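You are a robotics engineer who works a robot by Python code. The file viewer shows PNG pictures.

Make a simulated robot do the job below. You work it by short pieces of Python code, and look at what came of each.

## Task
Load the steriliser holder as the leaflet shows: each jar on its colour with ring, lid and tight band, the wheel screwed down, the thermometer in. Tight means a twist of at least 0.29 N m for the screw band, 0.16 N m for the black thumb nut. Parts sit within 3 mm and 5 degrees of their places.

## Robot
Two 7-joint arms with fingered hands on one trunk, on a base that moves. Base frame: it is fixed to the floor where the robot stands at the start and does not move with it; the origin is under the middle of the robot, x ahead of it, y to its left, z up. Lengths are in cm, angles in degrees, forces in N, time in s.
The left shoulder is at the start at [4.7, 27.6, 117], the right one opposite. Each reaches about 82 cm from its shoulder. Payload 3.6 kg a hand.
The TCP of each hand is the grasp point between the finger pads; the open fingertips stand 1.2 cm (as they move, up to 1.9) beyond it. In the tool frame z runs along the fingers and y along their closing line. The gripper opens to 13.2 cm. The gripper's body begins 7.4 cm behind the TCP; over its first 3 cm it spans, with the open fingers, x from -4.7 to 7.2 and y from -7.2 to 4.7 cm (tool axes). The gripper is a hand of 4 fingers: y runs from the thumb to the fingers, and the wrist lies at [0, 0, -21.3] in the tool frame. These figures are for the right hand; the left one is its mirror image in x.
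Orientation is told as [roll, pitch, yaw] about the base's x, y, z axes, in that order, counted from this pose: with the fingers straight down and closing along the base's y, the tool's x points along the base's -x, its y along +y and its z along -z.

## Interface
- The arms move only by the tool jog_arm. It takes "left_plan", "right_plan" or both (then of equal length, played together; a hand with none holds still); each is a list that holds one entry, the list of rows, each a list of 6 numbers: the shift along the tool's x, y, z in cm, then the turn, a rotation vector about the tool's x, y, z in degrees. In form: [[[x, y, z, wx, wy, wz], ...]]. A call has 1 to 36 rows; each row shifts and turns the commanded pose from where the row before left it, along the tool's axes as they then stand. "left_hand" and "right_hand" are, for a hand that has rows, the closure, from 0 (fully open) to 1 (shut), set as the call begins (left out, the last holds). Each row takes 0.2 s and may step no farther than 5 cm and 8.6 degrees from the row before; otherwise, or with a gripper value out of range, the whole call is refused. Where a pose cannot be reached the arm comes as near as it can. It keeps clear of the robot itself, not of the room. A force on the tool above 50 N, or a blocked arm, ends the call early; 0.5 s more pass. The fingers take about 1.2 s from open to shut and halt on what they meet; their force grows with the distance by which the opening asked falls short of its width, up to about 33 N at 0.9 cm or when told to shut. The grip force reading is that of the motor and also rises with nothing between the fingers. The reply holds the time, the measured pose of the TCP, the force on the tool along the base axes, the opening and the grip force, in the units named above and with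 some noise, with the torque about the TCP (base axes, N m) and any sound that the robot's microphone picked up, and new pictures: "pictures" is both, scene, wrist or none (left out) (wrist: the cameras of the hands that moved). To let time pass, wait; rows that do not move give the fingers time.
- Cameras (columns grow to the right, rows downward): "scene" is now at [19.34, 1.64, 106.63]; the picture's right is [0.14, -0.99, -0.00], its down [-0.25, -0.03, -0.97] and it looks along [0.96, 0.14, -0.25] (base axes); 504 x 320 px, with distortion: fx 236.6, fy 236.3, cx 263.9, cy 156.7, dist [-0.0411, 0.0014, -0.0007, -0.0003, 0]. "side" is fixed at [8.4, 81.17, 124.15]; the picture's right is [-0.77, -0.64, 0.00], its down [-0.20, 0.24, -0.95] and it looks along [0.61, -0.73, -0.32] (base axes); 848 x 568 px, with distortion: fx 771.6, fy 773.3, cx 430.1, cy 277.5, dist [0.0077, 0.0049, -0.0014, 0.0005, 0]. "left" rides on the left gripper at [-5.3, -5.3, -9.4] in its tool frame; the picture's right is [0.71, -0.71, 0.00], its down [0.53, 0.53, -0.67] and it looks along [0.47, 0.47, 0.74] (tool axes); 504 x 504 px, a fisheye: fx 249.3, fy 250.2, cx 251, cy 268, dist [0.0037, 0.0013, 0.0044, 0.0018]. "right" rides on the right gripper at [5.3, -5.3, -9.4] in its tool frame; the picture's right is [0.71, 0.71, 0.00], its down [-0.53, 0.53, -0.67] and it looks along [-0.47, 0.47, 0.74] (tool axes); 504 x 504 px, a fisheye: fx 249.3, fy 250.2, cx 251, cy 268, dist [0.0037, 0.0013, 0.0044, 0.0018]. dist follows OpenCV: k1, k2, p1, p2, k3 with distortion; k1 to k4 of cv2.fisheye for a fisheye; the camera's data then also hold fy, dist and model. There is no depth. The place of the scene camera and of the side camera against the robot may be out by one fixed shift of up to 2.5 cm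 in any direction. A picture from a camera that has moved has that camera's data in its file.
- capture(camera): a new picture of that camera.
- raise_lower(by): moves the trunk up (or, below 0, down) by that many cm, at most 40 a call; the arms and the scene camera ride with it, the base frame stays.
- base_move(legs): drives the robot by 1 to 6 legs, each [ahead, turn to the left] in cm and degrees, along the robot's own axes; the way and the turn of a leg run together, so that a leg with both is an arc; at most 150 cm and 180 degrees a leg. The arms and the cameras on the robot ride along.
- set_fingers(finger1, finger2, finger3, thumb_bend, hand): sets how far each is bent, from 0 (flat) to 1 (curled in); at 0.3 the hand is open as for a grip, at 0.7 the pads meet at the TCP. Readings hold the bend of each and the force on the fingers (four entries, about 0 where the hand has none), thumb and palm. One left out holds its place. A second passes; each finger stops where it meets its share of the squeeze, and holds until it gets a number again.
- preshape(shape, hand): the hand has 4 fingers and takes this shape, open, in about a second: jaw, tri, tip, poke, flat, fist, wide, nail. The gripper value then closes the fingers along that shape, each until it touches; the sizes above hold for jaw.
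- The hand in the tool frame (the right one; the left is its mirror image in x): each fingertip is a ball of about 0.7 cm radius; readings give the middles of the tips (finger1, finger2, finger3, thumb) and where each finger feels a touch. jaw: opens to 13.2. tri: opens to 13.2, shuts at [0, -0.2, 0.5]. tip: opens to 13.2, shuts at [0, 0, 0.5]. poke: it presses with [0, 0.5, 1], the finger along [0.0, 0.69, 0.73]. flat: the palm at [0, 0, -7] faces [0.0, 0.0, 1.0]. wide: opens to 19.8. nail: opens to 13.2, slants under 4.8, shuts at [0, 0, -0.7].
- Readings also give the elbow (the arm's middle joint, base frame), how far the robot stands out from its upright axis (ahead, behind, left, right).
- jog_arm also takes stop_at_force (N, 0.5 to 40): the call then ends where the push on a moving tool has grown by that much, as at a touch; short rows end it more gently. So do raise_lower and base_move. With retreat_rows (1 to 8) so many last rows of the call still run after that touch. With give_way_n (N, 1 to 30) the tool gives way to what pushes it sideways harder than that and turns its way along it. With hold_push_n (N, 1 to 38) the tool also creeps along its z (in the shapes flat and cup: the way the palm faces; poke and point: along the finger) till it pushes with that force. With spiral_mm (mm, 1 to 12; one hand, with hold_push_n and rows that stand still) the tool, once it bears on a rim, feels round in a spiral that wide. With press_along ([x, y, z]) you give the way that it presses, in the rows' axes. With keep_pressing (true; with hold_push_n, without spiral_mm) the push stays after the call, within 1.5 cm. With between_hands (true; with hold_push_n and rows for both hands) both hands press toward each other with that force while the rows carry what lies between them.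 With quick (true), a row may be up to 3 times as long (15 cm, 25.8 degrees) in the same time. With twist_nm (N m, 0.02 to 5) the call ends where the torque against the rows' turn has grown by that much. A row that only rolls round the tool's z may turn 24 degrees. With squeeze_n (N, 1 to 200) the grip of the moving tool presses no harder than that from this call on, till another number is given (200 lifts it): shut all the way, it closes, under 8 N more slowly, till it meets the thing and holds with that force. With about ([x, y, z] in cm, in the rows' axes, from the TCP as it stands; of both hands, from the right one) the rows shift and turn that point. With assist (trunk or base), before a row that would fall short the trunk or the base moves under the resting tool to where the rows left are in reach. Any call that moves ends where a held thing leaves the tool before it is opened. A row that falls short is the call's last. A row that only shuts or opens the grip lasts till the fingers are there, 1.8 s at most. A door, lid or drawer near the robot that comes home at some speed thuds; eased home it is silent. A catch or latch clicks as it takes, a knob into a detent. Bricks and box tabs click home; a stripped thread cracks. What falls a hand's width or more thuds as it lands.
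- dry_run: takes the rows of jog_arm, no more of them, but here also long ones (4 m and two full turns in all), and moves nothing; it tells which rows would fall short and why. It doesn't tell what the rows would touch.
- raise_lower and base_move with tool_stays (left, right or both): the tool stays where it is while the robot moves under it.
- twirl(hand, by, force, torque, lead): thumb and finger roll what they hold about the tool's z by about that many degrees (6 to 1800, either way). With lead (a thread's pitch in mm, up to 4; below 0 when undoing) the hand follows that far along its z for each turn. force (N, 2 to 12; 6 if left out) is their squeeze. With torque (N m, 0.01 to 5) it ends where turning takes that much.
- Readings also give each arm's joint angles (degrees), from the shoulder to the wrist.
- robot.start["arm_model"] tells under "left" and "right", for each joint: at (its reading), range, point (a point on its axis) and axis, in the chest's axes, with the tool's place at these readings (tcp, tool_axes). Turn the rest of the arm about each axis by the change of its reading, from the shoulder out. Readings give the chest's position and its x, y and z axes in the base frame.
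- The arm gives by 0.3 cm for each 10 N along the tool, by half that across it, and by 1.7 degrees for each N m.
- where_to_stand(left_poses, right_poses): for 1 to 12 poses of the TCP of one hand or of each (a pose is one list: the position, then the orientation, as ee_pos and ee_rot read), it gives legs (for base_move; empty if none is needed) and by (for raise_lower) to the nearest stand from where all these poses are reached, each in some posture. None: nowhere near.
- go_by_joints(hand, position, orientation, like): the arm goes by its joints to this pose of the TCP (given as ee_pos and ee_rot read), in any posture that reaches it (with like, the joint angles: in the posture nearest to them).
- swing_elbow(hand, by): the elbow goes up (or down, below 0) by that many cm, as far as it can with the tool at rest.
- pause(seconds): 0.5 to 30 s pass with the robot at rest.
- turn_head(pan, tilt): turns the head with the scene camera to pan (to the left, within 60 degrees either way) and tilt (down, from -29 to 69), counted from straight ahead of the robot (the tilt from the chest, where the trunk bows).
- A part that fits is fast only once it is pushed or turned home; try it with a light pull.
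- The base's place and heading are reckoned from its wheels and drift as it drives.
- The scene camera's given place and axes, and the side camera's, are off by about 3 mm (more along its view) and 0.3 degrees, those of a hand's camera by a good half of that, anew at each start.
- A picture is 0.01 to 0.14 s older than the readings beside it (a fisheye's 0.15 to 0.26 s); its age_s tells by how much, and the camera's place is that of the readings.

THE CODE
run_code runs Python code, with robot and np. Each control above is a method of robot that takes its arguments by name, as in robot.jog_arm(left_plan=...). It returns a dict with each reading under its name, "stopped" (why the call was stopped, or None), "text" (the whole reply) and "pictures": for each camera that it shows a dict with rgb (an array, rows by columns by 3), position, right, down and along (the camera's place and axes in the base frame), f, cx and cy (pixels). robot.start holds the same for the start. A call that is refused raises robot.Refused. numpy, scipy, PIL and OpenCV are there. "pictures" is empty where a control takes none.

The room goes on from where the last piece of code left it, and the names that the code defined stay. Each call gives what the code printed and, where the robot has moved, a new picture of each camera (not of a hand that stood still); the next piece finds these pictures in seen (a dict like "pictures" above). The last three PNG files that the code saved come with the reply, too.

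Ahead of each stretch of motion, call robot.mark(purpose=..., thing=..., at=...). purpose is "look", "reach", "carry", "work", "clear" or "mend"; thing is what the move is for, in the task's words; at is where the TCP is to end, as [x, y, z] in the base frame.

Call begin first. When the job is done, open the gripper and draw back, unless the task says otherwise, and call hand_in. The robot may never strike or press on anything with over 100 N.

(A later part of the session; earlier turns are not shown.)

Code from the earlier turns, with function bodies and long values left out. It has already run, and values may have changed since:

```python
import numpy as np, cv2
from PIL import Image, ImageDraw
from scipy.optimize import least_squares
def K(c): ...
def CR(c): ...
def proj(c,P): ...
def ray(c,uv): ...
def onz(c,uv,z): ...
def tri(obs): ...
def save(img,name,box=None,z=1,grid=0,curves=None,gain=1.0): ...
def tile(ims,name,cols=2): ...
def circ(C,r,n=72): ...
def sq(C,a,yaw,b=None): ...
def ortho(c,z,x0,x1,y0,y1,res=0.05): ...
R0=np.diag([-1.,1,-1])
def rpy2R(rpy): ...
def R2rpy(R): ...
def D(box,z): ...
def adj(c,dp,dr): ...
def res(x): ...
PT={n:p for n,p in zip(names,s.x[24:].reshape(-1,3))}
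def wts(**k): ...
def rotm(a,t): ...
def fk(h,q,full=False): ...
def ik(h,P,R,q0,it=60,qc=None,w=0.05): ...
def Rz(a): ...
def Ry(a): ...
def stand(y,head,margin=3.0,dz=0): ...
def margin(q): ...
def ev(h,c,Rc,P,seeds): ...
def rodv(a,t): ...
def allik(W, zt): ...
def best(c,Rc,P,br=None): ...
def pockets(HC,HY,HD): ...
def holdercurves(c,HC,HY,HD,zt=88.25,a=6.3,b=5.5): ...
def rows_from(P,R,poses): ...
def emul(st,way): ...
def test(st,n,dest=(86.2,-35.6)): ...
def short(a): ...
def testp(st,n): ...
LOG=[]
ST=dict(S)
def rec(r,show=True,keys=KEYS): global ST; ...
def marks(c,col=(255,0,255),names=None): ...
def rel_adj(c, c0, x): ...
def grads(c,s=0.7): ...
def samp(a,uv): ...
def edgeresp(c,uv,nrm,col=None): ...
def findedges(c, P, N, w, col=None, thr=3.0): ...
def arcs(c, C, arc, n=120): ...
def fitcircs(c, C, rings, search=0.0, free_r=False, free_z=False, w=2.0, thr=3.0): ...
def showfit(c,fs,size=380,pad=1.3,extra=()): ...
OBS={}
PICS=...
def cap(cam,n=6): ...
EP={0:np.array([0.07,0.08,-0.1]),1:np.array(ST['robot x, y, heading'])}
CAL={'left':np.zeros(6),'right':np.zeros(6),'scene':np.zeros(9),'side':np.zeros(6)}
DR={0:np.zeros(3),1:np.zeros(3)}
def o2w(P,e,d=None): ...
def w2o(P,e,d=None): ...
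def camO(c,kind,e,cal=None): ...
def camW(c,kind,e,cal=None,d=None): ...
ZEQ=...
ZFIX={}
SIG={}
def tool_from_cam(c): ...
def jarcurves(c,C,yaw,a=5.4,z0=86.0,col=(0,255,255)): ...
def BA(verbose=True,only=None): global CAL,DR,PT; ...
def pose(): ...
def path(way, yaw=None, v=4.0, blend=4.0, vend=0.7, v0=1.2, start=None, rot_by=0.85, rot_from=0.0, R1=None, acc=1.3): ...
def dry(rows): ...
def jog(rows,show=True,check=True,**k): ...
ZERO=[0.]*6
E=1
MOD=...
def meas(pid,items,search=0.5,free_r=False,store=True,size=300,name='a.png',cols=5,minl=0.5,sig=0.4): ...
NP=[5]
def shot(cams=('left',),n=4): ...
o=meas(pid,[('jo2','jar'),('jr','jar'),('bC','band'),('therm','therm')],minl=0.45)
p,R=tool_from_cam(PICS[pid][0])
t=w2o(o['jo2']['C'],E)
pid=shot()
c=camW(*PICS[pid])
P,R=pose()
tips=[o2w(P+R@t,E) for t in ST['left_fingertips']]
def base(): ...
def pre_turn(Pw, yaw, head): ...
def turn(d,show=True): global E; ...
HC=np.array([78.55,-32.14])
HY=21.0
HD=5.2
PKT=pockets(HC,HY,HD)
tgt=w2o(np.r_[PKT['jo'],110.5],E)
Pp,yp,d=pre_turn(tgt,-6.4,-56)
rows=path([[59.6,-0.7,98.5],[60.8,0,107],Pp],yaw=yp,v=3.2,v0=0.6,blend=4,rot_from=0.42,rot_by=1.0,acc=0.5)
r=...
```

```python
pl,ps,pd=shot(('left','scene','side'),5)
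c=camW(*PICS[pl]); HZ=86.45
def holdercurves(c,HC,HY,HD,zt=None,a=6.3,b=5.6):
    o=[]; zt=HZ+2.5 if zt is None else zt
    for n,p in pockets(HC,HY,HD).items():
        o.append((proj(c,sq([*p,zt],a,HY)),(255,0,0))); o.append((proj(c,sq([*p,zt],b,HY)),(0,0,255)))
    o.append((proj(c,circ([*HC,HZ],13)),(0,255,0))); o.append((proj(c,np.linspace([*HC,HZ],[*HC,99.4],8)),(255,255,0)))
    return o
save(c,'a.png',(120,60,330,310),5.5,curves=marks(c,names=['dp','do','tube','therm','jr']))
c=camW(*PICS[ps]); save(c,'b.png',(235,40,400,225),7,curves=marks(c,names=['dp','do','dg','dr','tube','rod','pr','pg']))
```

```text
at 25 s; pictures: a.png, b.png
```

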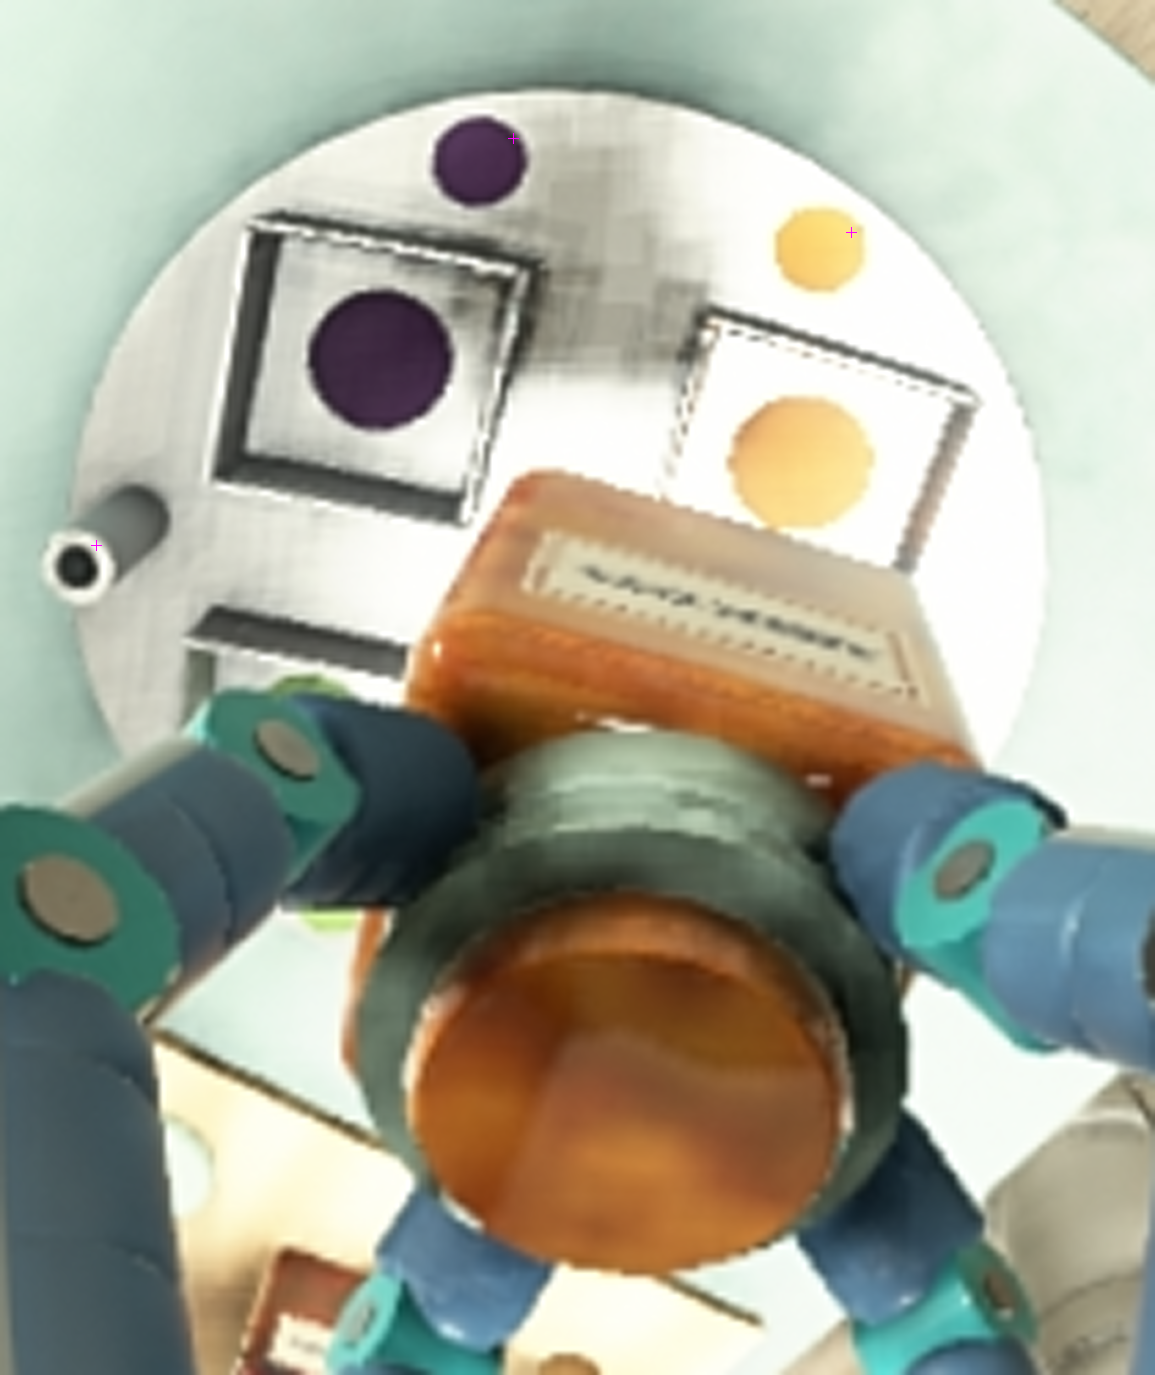

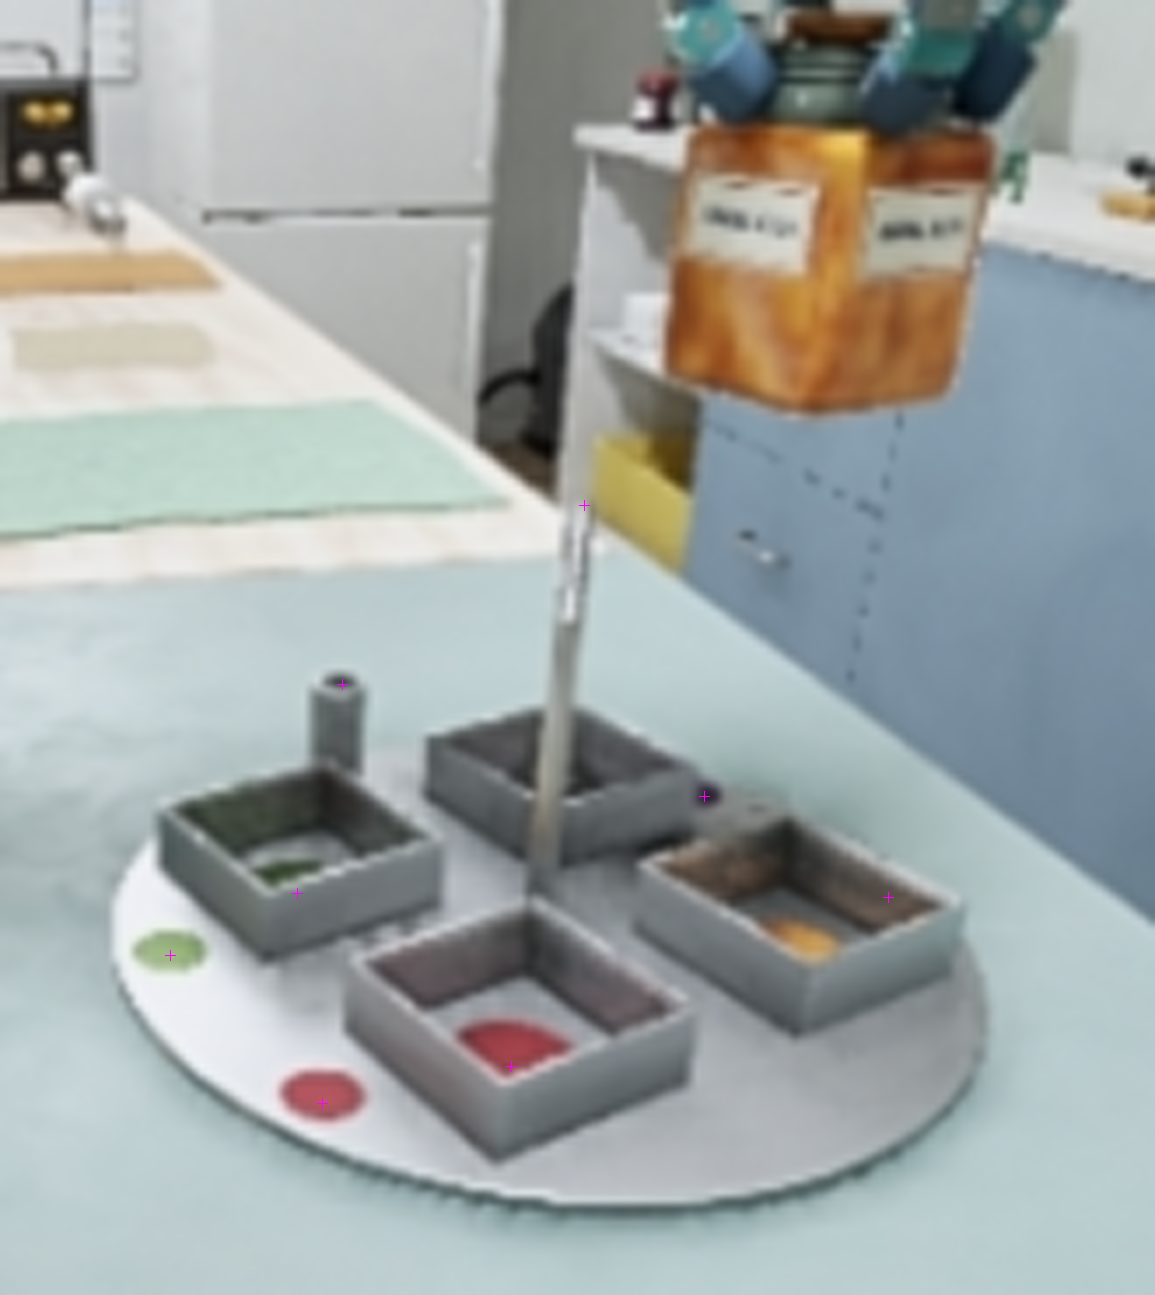

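```python
src=r'''
from scipy.sparse import lil_matrix
HP=np.array([78.55,-32.14,21.0,86.45,5.2,4.05,10.55,10.9])  # x,y,yaw,z,pocket offset,dot x,dot y,tube x
def hmodel(h):
    R=Rz(h[2])[:2,:2]; f=lambda a,b: h[:2]+R@[a,b]
    return {'pg':f(h[4],h[4]),'pp':f(h[4],-h[4]),'pr':f(-h[4],h[4]),'po':f(-h[4],-h[4]),'dg':f(h[5],h[6]),'dp':f(h[5],-h[6]),'dr':f(-h[5],h[6]),'do':f(-h[5],-h[6]),'tube':f(h[7],0),'rod':f(0,0)}
PN={}; TOOLOBS=[]; XYEQ=[]
def camP(pid):
    c=camW(*PICS[pid]); x=PN.get(pid); return c if x is None else adj(c,x[:3],x[3:])
def BA(verbose=True,only=None,nfev=8):
    global PT,CAL,DR,HP
    pids=[p for p in OBS if OBS[p]]
    names=sorted({n for p in pids for n in OBS[p]}); eps=sorted({PICS[p][2] for p in pids}-{0})
    for n in names:
        if n not in PT:
            ob=[(camP(p),OBS[p][n]) for p in pids if n in OBS[p]]
            PT[n]=tri(ob)[0] if len(ob)>1 else onz(ob[0][0],ob[0][1],HP[3])
    ix={n:i for i,n in enumerate(names)}
    x0=np.r_[CAL['left'],CAL['right'],CAL['scene'],CAL['side'],np.ravel([DR[e] for e in eps]),HP,np.ravel([PN.get(p,np.zeros(6)) for p in pids]),np.ravel([PT[n] for n in names])]
    oh=27+3*len(eps); op=oh+8; o=op+6*len(pids); cs={'left':slice(0,6),'right':slice(6,12),'scene':slice(12,21),'side':slice(21,27)}
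    blocks=[]; I=lambda s:list(range(s.start,s.stop))
    for j,p in enumerate(pids):
        c0,kind,e=PICS[p]; lite={k:v for k,v in c0.items() if k in('position','right','down','along','f','fy','cx','cy','dist','model')}
        ii=np.array([ix[n] for n in OBS[p]]); uv=np.array(list(OBS[p].values())); sg=np.array([SIG.get((p,n),SIG.get(p,0.5)) for n in OBS[p]])
        de=slice(27+3*eps.index(e),30+3*eps.index(e)) if e else None; pn=slice(op+6*j,op+6*j+6); sp=np.array([.06]*3+[.05]*3)*(0.1 if kind=='side' else 1)
        def f(x,lite=lite,kind=kind,e=e,ii=ii,uv=uv,sg=sg,de=de,pn=pn,sp=sp):
            c=adj(camW(lite,kind,e,{kind:x[cs[kind]]},x[de] if de else np.zeros(3)),x[pn][:3],x[pn][3:])
            q=((proj(c,x[o:].reshape(-1,3)[ii])-uv)/sg[:,None]).ravel(); return np.r_[q/(1+(q/2.5)**2)**.25,x[pn]/sp]
        blocks.append((f,I(cs[kind])+(I(de) if de else [])+I(pn)+[o+3*i+k for i in ii for k in range(3)]))
    for (c0,Pt,uv,sg) in TOOLOBS:
        def f(x,c0=c0,Pt=Pt,uv=uv,sg=sg):
            p,R=tool_from_cam(c0); return (proj(camO(c0,'left',0,{'left':x[:6]}),p+R@Pt)-uv)/sg
        blocks.append((f,list(range(6))))
    pr=np.r_[np.tile([.2,.2,.2,.17,.17,.17],2),[.3,.3,.4,.3,.3,.3,1.5,1.5,1.5],[1.5,1.5,1.5,.3,.3,.3],[5]*(oh-27)]
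    for g in ZEQ:
        jj=[o+3*ix[n]+2 for n in g if n in ix]
        if len(jj)>1: blocks.append((lambda x,jj=jj:(x[jj]-x[jj].mean())/0.02,jj))
    for n,z in ZFIX.items():
        if n in ix: blocks.append((lambda x,j=o+3*ix[n]+2,z=z:np.array([(x[j]-z)/0.04]),[o+3*ix[n]+2]))
    hn=[n for n in hmodel(HP) if n in ix]
    def fh(x):
        m=hmodel(x[oh:op]); return np.r_[np.ravel([(x[o+3*ix[n]:o+3*ix[n]+2]-m[n])/0.02 for n in hn]),(x[o+3*ix['dg']+2]-x[oh+3])/0.02]
    blocks.append((fh,list(range(oh,op))+[o+3*ix[n]+k for n in hn for k in range(3)]))
    x=x0.copy(); W=np.r_[1/pr,np.full(len(x)-oh,0.2)]; xp=np.r_[np.zeros(oh),x0[oh:]]
    for it in range(nfev):
        H=np.diag(W**2); g=W**2*(x-xp)
        for f,jj in blocks:
            r0=f(x); J=np.zeros((len(r0),len(jj)))
            for k,j in enumerate(jj):
                x[j]+=1e-4; J[:,k]=(f(x)-r0)/1e-4; x[j]-=1e-4
            H[np.ix_(jj,jj)]+=J.T@J; g[jj]+=J.T@r0
        dx=-np.linalg.solve(H,g); x=x+dx*(0.7 if it<3 else 1)
        if np.abs(dx).max()<3e-3: break
    CAL={k:x[s] for k,s in cs.items()}; DR.update({e:x[27+3*i:30+3*i] for i,e in enumerate(eps)}); HP=x[oh:op]
    PN.update({p:x[op+6*j:op+6*j+6] for j,p in enumerate(pids)}); PT.update({n:x[o+3*i:o+3*i+3] for n,i in ix.items()})
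    sd=np.sqrt(np.diag(np.linalg.inv(H)))
    if verbose:
        print('CAL left',CAL['left'],'sd',sd[:6],'it',it); print('DR',DR[E],'HP',HP,'sd z',round(sd[oh+3],2))
        for p in pids:
            if only and p not in only: continue
            e=np.linalg.norm(proj(camP(p),[PT[n] for n in OBS[p]])-np.array(list(OBS[p].values())),axis=1); print(p,'rms %.2f'%np.sqrt(np.mean(e**2)),PN[p],{n:float(round(v,1)) for n,v in zip(OBS[p],e) if v>1.0})
def meas(pid,items,search=0.5,free_r=False,store=True,size=300,name='a.png',cols=5,minl=0.5,sig=0.4,free_z=False):
    c=camP(pid); ims=[]; out={}
    for it in items:
        n,m=it[:2]; P=np.array(PT[n] if len(it)<3 else it[2],float)
        f=fitcircs(c,P,MOD[m],search=search,free_r=free_r,free_z=free_z); out[n]=f
        print(n,f['C'],'d',(f['C']-P)[:2],('r',f['r']) if free_r else '','inl %.2f rms %.2f'%(f['inl'],f['rms']))
        if store and f['inl']>=minl:
            OBS.setdefault(pid,{})[n]=f['uv']; SIG[(pid,n)]=sig
            if n not in PT: PT[n]=f['C']
        if name: ims.append(showfit(c,f,size))
    if name: tile(ims,name,cols)
    return out
'''
open('lib4.py','w').write(src); exec(src)
MOD['dot']=[(0.95,0)]; MOD['big']=[(1.5,0)]; MOD['tube']=[(0.55,0,None,(1,1,1))]
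MOD['jar']=[(1.76,-0.1,(100,260),None),(1.82,-0.75,(-75,75),None)]
MOD['band']=[(1.76,0,(-85,85),None),(2.85,-0.03,(95,265),None)]
l7=D((120,60),5.5); s7=D((235,40),7)
OBS[pl]={n:l7(*p) for n,p in dict(dp=(480,161),do=(820,250),pp=(380,360),po=(802,461),tube=(78,566),cFR=(762,1323)).items()}
OBS[ps]={n:s7(*p) for n,p in dict(dg=(170,949),dr=(322,1094),tube=(340,683),rod=(580,507)).items()}
SIG[(pl,'cFR')]=1.0; SIG[(ps,'rod')]=1.0
BA(only=[pl,ps])
o=meas(pl,[('dp','dot'),('do','dot'),('pp','big'),('po','big'),('tube','tube')],free_r=True,sig=0.25)
o=meas('left1',[('dg','dot'),('dr','dot'),('pg','big'),('pr','big'),('tube','tube')],free_r=True,sig=0.25,name='b.png')
for p_,it in [('left2',[('jo','jar'),('jr','jar'),('bD','band'),('bC','band')]),('left4',[('jo2','jar'),('jr','jar'),('bD','band'),('bC','band')])]: meas(p_,it,name=None)
OBS['left2'].pop('l2')
o=meas(ps,[('bD','band'),('bC','band'),('bB','band'),('jp','jar'),('therm','therm')],name='c.png',sig=0.5)
BA()
```

```text
CAL left [ 0.62 -0.08 -0.13  0.02  0.16  0.02] sd [0.1  0.12 0.13 0.08 0.09 0.1 ] it 4
DR [-0.26  0.17 -1.08] HP [ 78.37 -32.01  21.47  86.58   5.17   3.99  10.32  10.77] sd z 0.18
left8 rms 0.61 [-0.01 -0.09 -0.01 -0.03  0.01  0.  ] {'cFR': 1.4}
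scene8 rms 0.60 [ 0.01  0.09 -0.    0.02 -0.    0.05] {}
dp [ 85.86 -40.14  86.58] d [0.   0.02] ('r', array([1.07])) inl 1.00 rms 0.08
do [ 78.44 -43.04  86.58] d [0.01 0.04] ('r', array([1.03])) inl 1.00 rms 0.15
pp [ 85.   -34.68  86.58] d [-0.07  0.25] ('r', array([1.58])) inl 0.79 rms 0.31
po [ 75.45 -38.67  86.58] d [0.01 0.05] ('r', array([1.7])) inl 0.97 rms 0.20
tube [ 88.41 -27.99  90.44] d [0.02 0.08] ('r', array([0.53])) inl 1.00 rms 0.06
dg [ 78.36 -20.87  86.58] d [0.05 0.08] ('r', array([1.01])) inl 1.00 rms 0.10
dr [ 70.89 -23.79  86.58] d [0.02 0.08] ('r', array([1.])) inl 1.00 rms 0.17
pg [ 81.36 -25.26  86.58] d [0.07 0.05] ('r', array([1.74])) inl 1.00 rms 0.09
pr [ 71.75 -29.32  86.58] d [ 0.09 -0.23] ('r', array([1.51])) inl 0.70 rms 0.34
tube [ 88.44 -28.06  90.44] d [0.05 0.01] ('r', array([0.5])) inl 1.00 rms 0.06
jo [60.02 -0.11 95.85] d [-0.02  0.  ]  inl 0.96 rms 0.30
jr [70.26 -5.51 95.84] d [0.02 0.  ]  inl 0.94 rms 0.33
bD [66.98  1.8  89.19] d [ 0.04 -0.03]  inl 1.00 rms 0.21
bC [77.7   7.74 89.19] d [-0.    0.04]  inl 0.99 rms 0.17
jo2 [59.64 -3.03 95.84] d [ 0.05 -0.06]  inl 0.72 rms 0.34
jr [70.2  -5.51 95.84] d [-0.04  0.  ]  inl 0.74 rms 0.38
bD [66.91  1.77 89.19] d [-0.03 -0.06]  inl 0.68 rms 0.21
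bC [77.69  7.71 89.19] d [-0.02  0.01]  inl 0.99 rms 0.14
bD [67.    1.63 89.19] d [ 0.06 -0.2 ]  inl 0.89 rms 0.24
bC [77.79  7.59 89.19] d [ 0.09 -0.1 ]  inl 0.90 rms 0.20
bB [68.18 16.01 89.19] d [ 0.01 -0.15]  inl 0.70 rms 0.22
jp [77.57 17.35 95.83] d [0.34 0.19]  inl 1.00 rms 0.21
therm [61.11 -8.28 98.67] d [ 0.02 -0.24]  inl 0.75 rms 0.36
CAL left [ 0.69 -0.09 -0.15  0.04  0.17  0.03] sd [0.1  0.12 0.13 0.08 0.09 0.1 ] it 5
DR [-0.25  0.35 -1.23] HP [ 78.29 -32.05  21.43  86.62   5.16   3.99  10.35  10.79] sd z 0.17
scene0 rms 0.38 [ 0.04 -0.04 -0.08  0.02  0.03 -0.03] {}
side0 rms 0.31 [ 0.  0. -0.  0. -0.  0.] {}
left0 rms 0.39 [-0.05  0.04  0.03  0.03  0.01  0.01] {}
right0 rms 0.34 [ 0.01 -0.01  0.01  0.01 -0.01 -0.01] {}
left1 rms 0.45 [-0.04 -0.01 -0.02 -0.02  0.01 -0.03] {'pr': 1.2}
right1 rms 0.35 [-0.01  0.04 -0.02  0.01  0.01  0.03] {}
scene1 rms 0.36 [ 0.05 -0.05  0.06 -0.02 -0.03 -0.01] {}
left2 rms 0.49 [-0.06  0.05 -0.09  0.01  0.02  0.02] {}
left4 rms 0.38 [-0.01 -0.02  0.12  0.    0.   -0.02] {}
left6 rms 0.85 [ 0.07 -0.01 -0.01  0.01 -0.03  0.02] {'jo2': 1.6}
left8 rms 0.82 [ 0.01 -0.12 -0.02 -0.05 -0.    0.01] {'pp': 1.2, 'cFR': 1.6}
scene8 rms 0.47 [-0.01  0.12  0.01  0.    0.    0.05] {}
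at 25 s; pictures: a.png, b.png, c.png
```

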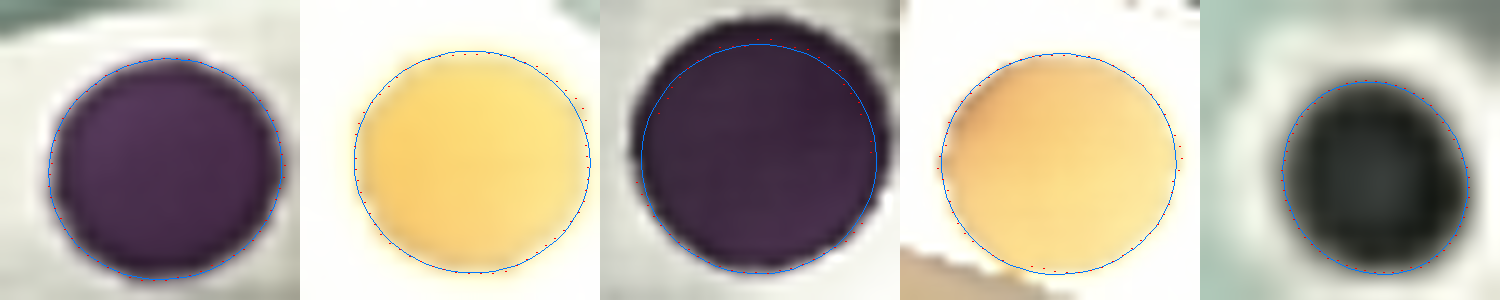

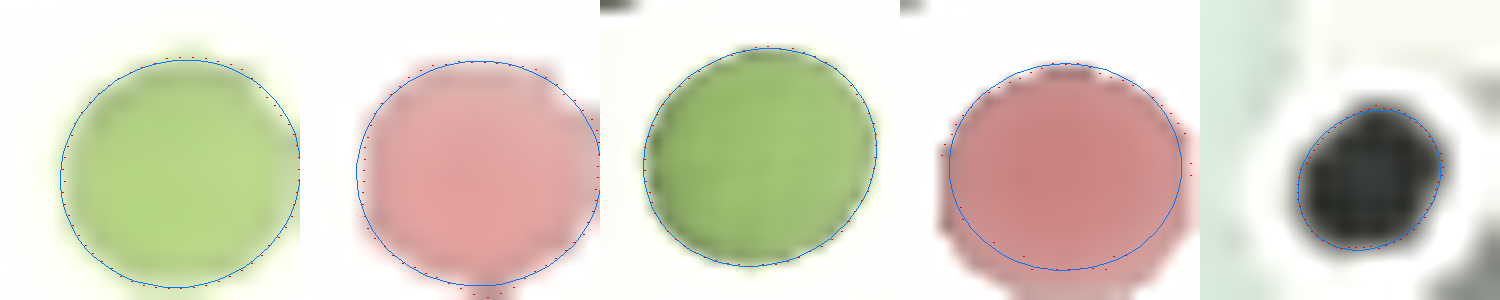

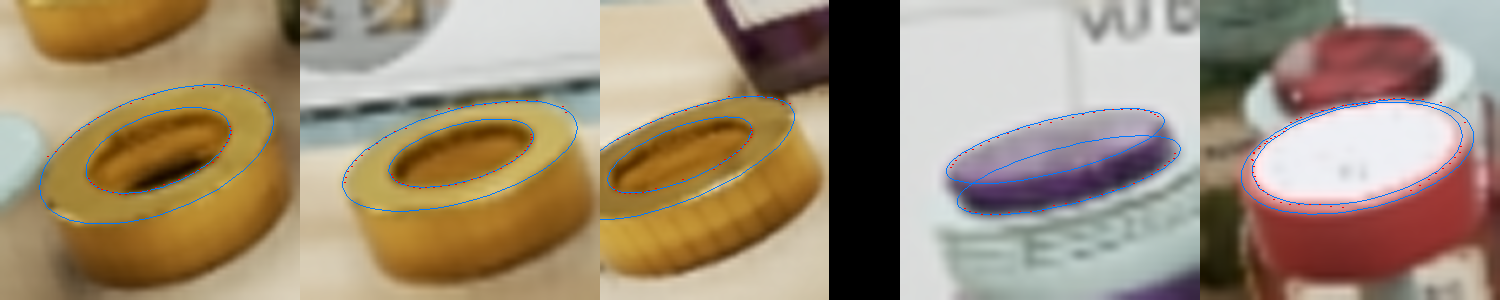

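```python
MOD['dot']=[(1.03,0)]; MOD['big']=[(1.72,0)]; MOD['tube']=[(0.52,0,None,(1,1,1))]
meas(pl,[('pp','big'),('po','big')],sig=0.25,name=None); meas('left1',[('pr','big')],sig=0.25,name=None)
OBS['left6'].pop('jo2'); OBS[pl].pop('cFR')
def toolcam(c0,cal=None):
    # camera in a frame fixed to the tool, with z up (tool frame turned by R0), origin at the TCP
    p,R=tool_from_cam(c0); c=camO(c0,'left',0,cal); M=R0@R.T; c=dict(c)
    c['position']=M@(c['position']-p)
    for k in ['right','down','along']: c[k]=M@c[k]
    return c
def tipc():
    t=np.mean([l['left_fingertips'] for l in LOG[-1:]],0); return np.array([-(t[0,0]+t[2,0])/2,(t[1,1]+t[3,1])/2])
print('tips',tipc())
ct=toolcam(PICS[pl][0],{'left':np.array([0.3,-0.09,-0.15,0.04,0.1,0.03])})
ims=[]
rings=[(1.76,-0.1,(100,260),None),(1.82,-0.75,(-75,75),None),(2.47,-0.8,[(-110,-60),(60,110),(-25,25)],None)]
for fz,fr in [(False,False),(True,False),(False,True)]:
    f=fitcircs(ct,[0.66,0.05,0.93],rings,search=0.4,free_z=fz,free_r=fr); print(f['C'],f['r'],f['inl'],f['rms']); ims.append(showfit(ct,f,500))
tile(ims,'a.png',3)
im=save(ortho(ct,-1.75,-4,6,-6,4,0.0125),None); dr=ImageDraw.Draw(im)
for yw,col in [(28,(0,0,255))]:
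    dr.line([((4-p[1])*80,(6-p[0])*80) for p in sq([0.66,0.05,0],5.4,yw)],fill=col)
im2=save(ortho(ct,-8.35,-4,6,-6,4,0.0125),None); ImageDraw.Draw(im2).line([((4-p[1])*80,(6-p[0])*80) for p in sq([0.66,0.05,0],5.4,28)],fill=(0,0,255))
tile([im,im2],'b.png')
```

```text
pp [ 85.01 -34.99  86.62] d [ 0.03 -0.05]  inl 1.00 rms 0.25
po [ 75.38 -38.75  86.62] d [ 0.   -0.01]  inl 0.94 rms 0.25
pr [ 71.58 -29.1   86.62] d [-0.03  0.04]  inl 1.00 rms 0.21
tips [0.66 0.05]
[0.44 0.27 0.93] [1.76 1.82 2.47] 0.6516129032258065 0.3672033735241262
[0.45 0.26 0.95] [1.76 1.82 2.47] 0.6516129032258065 0.36250922132895635
[0.45 0.24 0.93] [1.8  1.88 2.45] 0.8 0.33096663807415855
at 25 s; pictures: a.png, b.png
```

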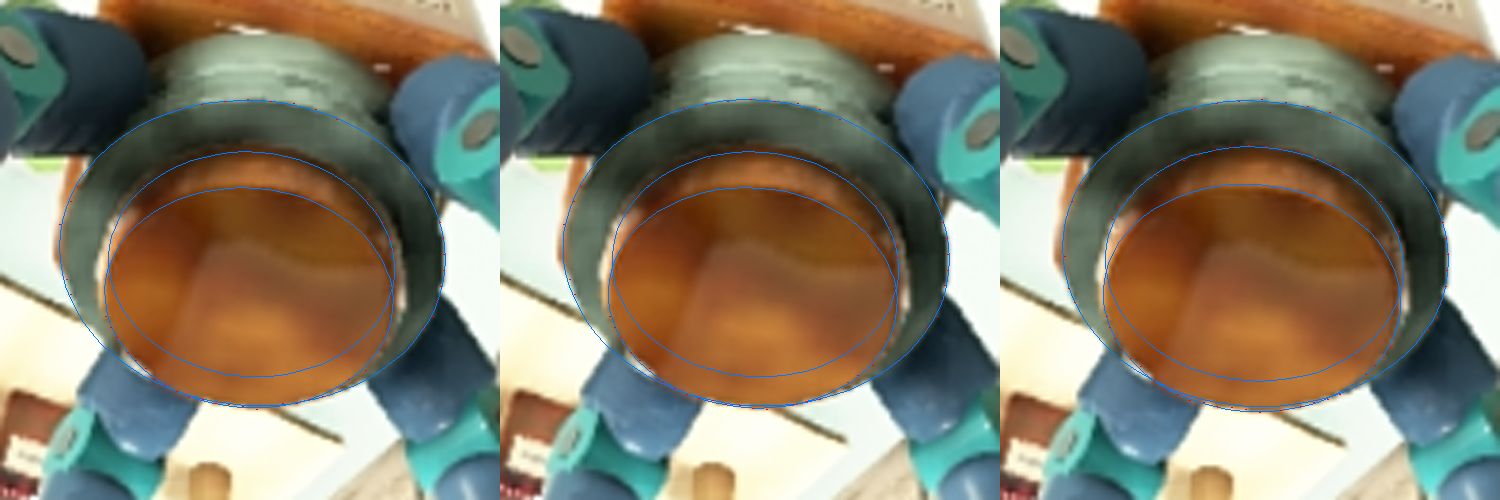

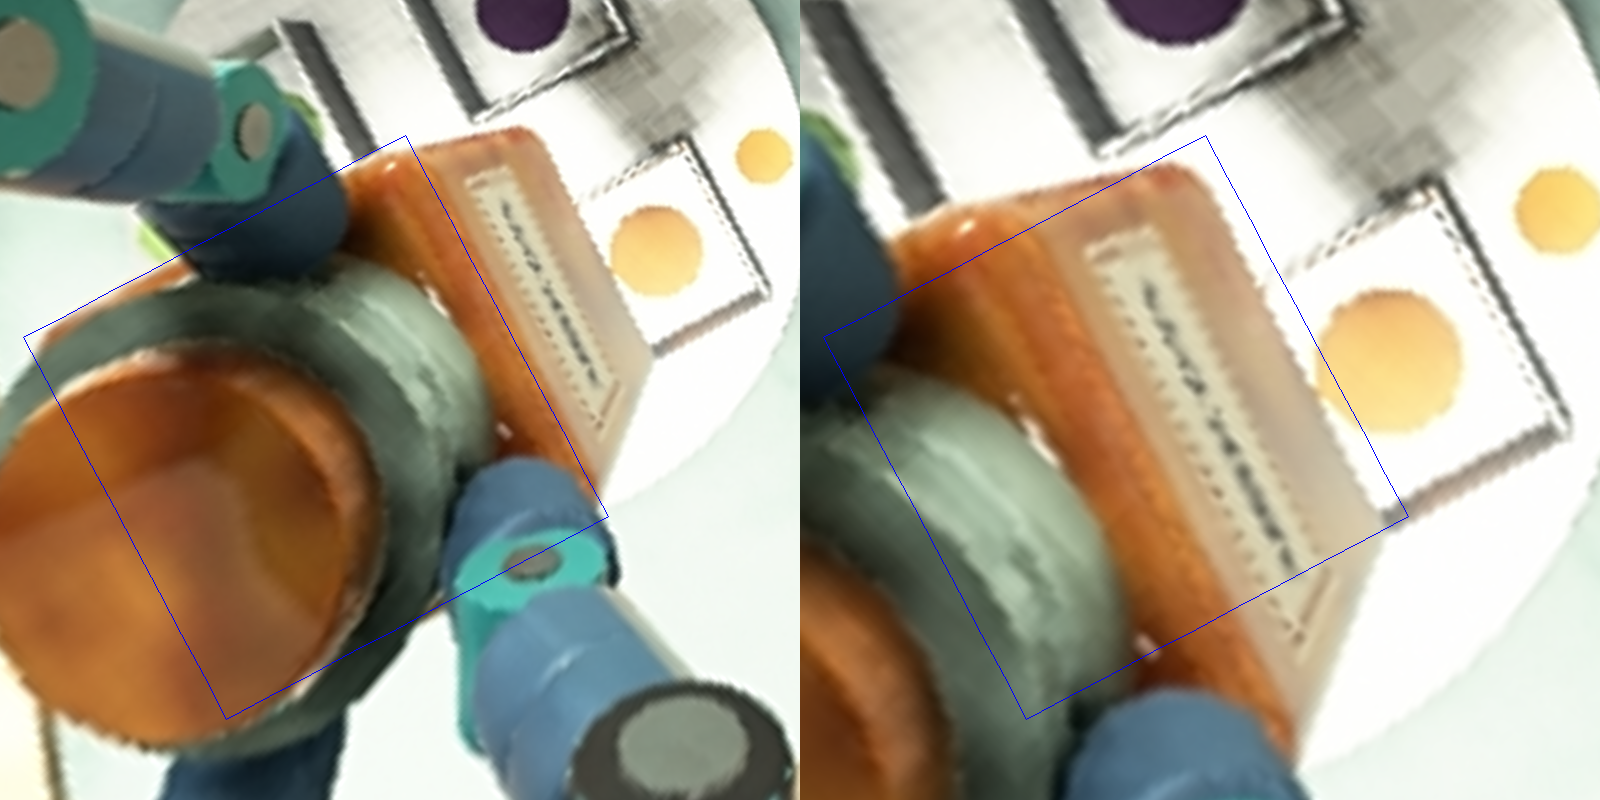

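```python
f=fitcircs(ct,[0.45,0.26,0.93],[(1.8,-0.1,(100,260),None),(1.87,-0.75,(-75,75),None),(2.46,-0.8,[(-110,-60),(60,110),(-25,25)],None)])
TOOLOBS=[({k:v for k,v in PICS[pl][0].items() if k[0]!='_' and k!='rgb'},np.array([-0.66,0.05,-0.93]),f['uv'],1.5)]
BA(only=[pl,ps,'left1','left2','left4'])
def held(pid,C,rings,search=0.3,**k):
    return fitcircs(toolcam(PICS[pid][0]),C,rings,search=search,**k)
JARH=[(1.8,-0.1,(100,260),None),(1.87,-0.75,(-75,75),None),(2.46,-0.8,[(-110,-60),(60,110),(-25,25)],None)]
f=held(pl,[0.6,0.1,0.93],JARH); print(f['C'])
def fitseg(c,A,B,w=3,col=None,n=30):
    P=np.linspace(A,B,n); T=(np.array(B,float)-A); T/=np.linalg.norm(T); N=np.tile(np.cross(T,[0,0,1.]),(n,1))
    uv,nn,ok,st=findedges(c,P,N,w,col); Q=onz(c,uv[ok],A[2]); d=(Q-A)@N[0]; s=(Q-A)@T
    x=least_squares(lambda x:x[0]+x[1]*(s-s.mean())-d,[np.median(d),0],loss='cauchy',f_scale=0.02).x
    return x[0],-np.degrees(np.arctan(x[1])),ok.sum()
ct=toolcam(PICS[pl][0]); C=np.r_[f['C'][:2],-8.05]; u=Rz(28)@[1,0,0]; v=Rz(28)@[0,1,0]
print('bottom edge',fitseg(ct,C-2.55*v-2.0*u,C-2.55*v+2.0*u,4))
print('board',PT['cFR'],'T',PT['jr'],'tube',PT['tube'],'rod',PT['rod'])
HO=lambda n: w2o(np.r_[hmodel(HP)[n],HP[3]],E)
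print(HO('po'),HP[2]-DR[E][2])
```

```text
CAL left [ 0.4  -0.25 -0.14  0.02  0.18  0.07] sd [0.06 0.06 0.12 0.08 0.09 0.1 ] it 4
DR [-0.28  0.44 -1.29] HP [ 78.53 -31.99  21.27  86.43   5.17   4.    10.34  10.79] sd z 0.14
left1 rms 0.39 [-0.04  0.02 -0.   -0.01  0.01 -0.03] {'jo': 1.1}
left2 rms 0.50 [-0.03 -0.04 -0.09 -0.    0.01  0.02] {}
left4 rms 0.20 [-0.03  0.01  0.09  0.   -0.01 -0.02] {}
left8 rms 0.12 [ 0.02 -0.15 -0.04 -0.06 -0.    0.  ] {}
scene8 rms 0.51 [-0.02  0.15  0.02  0.01 -0.    0.07] {}
[ 0.51 -0.    0.93]
bottom edge (np.float64(0.12089831597081821), np.float64(-0.7256571549968895), np.int64(30))
board [ 56.8  -14.18  86.49] T [70.46 -5.49 95.69] tube [ 88.58 -28.08  90.3 ] rod [ 78.53 -31.99  99.31]
[ 76.56 -37.89  86.43] 22.563751881868505
at 25 s; pictures: none, as the robot has not moved
```

```python
def posec():
    return tool_from_cam(robot.capture(camera='left')['pictures']['left'])
def handO(Pw,pid):
    # a world point in the frame in which the hand's camera is reported
    return w2o(np.asarray(Pw,float)-PN.get(pid,np.zeros(6))[:3],E)
off=np.array([0.51,0.0,0]); yaw=HP[2]-DR[E][2]-27.3
t=handO(np.r_[hmodel(HP)['po'],0],pl)-Rz(yaw)@off; t[2]=98.1; print(t,yaw)
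st=posec(); print(st[0],R2rpy(st[1]))
rows=path([[t[0],t[1],104],t],yaw=yaw,v=2.0,v0=0.8,vend=0.4,start=st,acc=0.5,rot_by=0.6)
r=jog(rows)
pl,ps,pd=shot(('left','scene','side'),5)
p,R=tool_from_cam(PICS[pl][0]); print(p,R2rpy(R))
tile([save(PICS[pd][0],None,(540,150,630,250),7),save(PICS[ps][0],None,(305,105,395,205),7)],'a.png')
save(PICS[pl][0],'b.png',(130,20,380,240),5)
```

```text
[ 76.03 -37.7   98.1 ] -4.7362481181314955
[ 78.47 -36.33 110.35] [ 0.07  0.02 -6.04]
clock 27.3; stopped None; ee_pos [76.03, -37.85, 98.06]; ee_rot [0.0, -0.2, -4.6]; contact_force [-0.2, 0.3, -2.1]; wrist_torque [-0.01, 0.02, 0.0]; opening 4.29; finger_force 14.2; finger forces [14.3, 12.8, 11.7, 0.1, 14.4, 0.0]; fingertips [[-3.46, -0.04, 0.51], [-0.06, 2.77, 0.47], [1.97, 0.02, 0.37], [0.05, -2.58, 0.47]]; joint angles [77.3, 51.4, -76.1, 74.8, -89.0, 82.3, -0.4]; 
  * left_touch [[-3.16, -0.05, 0.49], [-0.1, 2.33, 0.48], [1.65, -0.03, 0.36], [-0.01, -2.32, 0.49]]
  * left joints allow a turn about the tool's z of [170.0, -170.0]
[ 76.12 -37.7   98.13] [ 0.04 -0.09 -4.56]
at 27 s; pictures: scene, left, side, a.png, b.png
```

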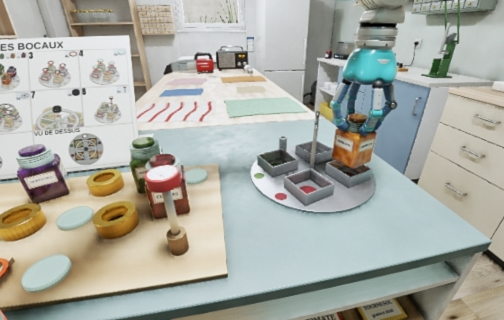

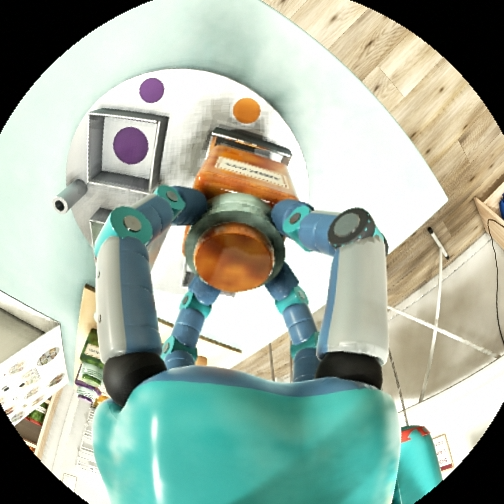

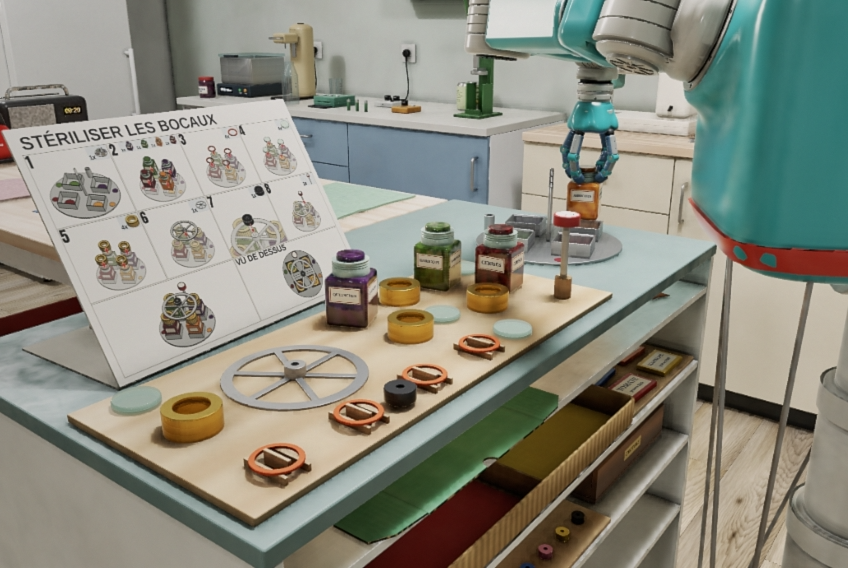

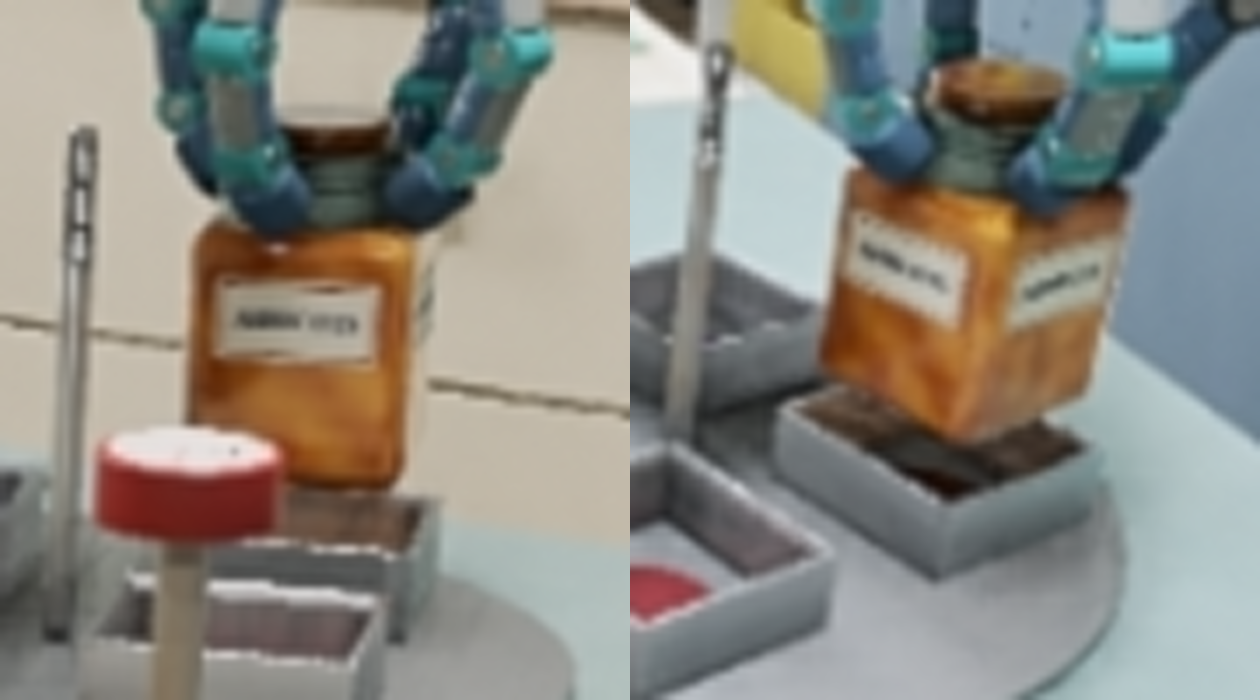

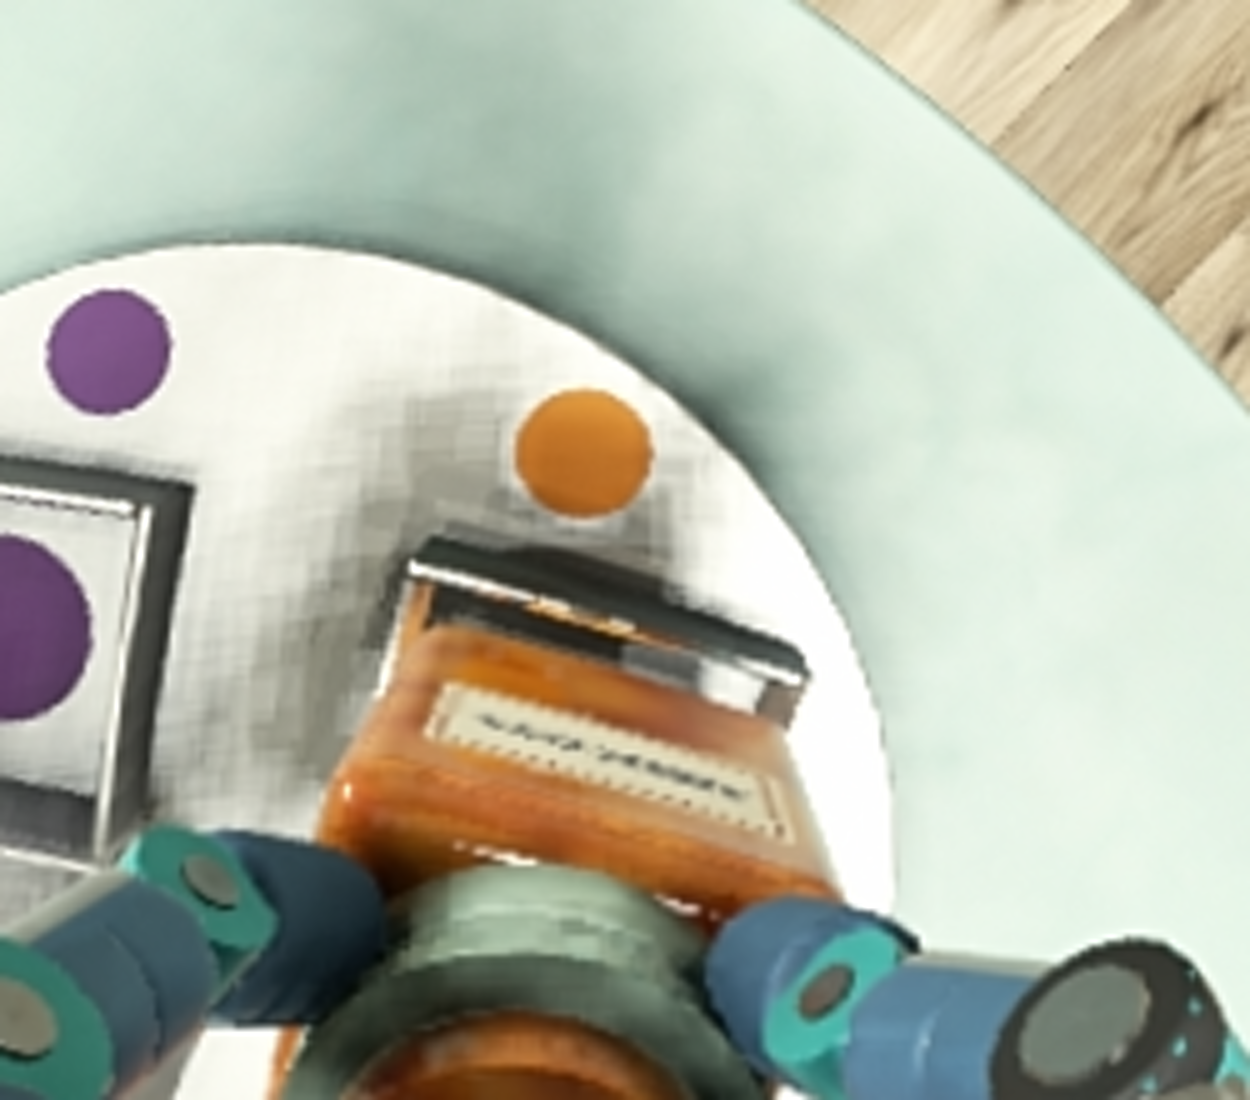

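```python
o=meas(pl,[('dp','dot'),('do','dot'),('pp','big'),('tube','tube')],sig=0.25,name=None)
BA(only=[pl])
c=camP(pl); p,R=tool_from_cam(PICS[pl][0]); f=held(pl,[0.5,0,0.93],JARH); print('held',f['C'])
J=o2w(p+R@R0@f['C'],E)+PN[pl][:3]; jy=R2rpy(R)[2]+27.3+DR[E][2]; print('jar',J,jy,'pocket',hmodel(HP)['po'],HP[2])
def rsq(C,a,yaw,r=0.45):
    o=[]
    for k in range(4):
        for t in np.radians(np.linspace(0,90,6)): o.append(np.asarray(C)+Rz(yaw+90*k)@np.array([a/2-r+r*np.cos(t),a/2-r+r*np.sin(t),0]))
    o.append(o[0]); o=np.array(o); return np.concatenate([np.linspace(o[i],o[i+1],4) for i in range(len(o)-1)])
def hc(c,zt=2.5,a=6.2,b=5.6,only=None):
    o=[]; m=hmodel(HP)
    for n in only or ['pg','pp','pr','po']:
        o.append((proj(c,sq([*m[n],HP[3]+zt],a,HP[2])),(255,0,0))); o.append((proj(c,sq([*m[n],HP[3]+zt],b,HP[2])),(0,0,255))); o.append((proj(c,sq([*m[n],HP[3]],a,HP[2])),(0,200,0)))
    return o
def jc(c,J,jy): return [(proj(c,rsq(J-[0,0,dz],5.4,jy)),(0,255,255)) for dz in (2.9,8.9)]
cs,cd=camP(ps),camP(pd)
tile([save(cd,None,(540,170,630,260),8,curves=hc(cd)+jc(cd,J,jy)),save(cs,None,(295,120,385,210),8,curves=hc(cs)+jc(cs,J,jy))],'a.png')
save(c,'b.png',(70,80,320,240),6,curves=hc(c,only=['pp','po'])+jc(c,J,jy))
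```

```text
dp [ 86.2  -39.93  86.43] d [0.2  0.25]  inl 0.66 rms 0.35
do [ 78.62 -42.89  86.43] d [0.06 0.18]  inl 0.51 rms 0.27
pp [ 85.32 -34.73  86.43] d [0.09 0.21]  inl 0.56 rms 0.33
tube [ 88.61 -27.73  90.3 ] d [0.02 0.34]  inl 1.00 rms 0.24
CAL left [ 0.41 -0.26 -0.12 -0.02  0.17  0.06] sd [0.06 0.06 0.12 0.08 0.09 0.1 ] it 5
DR [-0.32  0.5  -1.35] HP [ 78.49 -31.91  21.38  86.49   5.17   4.02  10.32  10.73] sd z 0.13
left9 rms 0.38 [-0.03 -0.08 -0.05 -0.02  0.02 -0.03] {}
held [0.53 0.04 0.93]
jar [ 75.59 -38.58  99.02] 21.388087648872265 pocket [ 75.56 -38.6 ] 21.37500122763504
at 27 s; pictures: a.png, b.png
```

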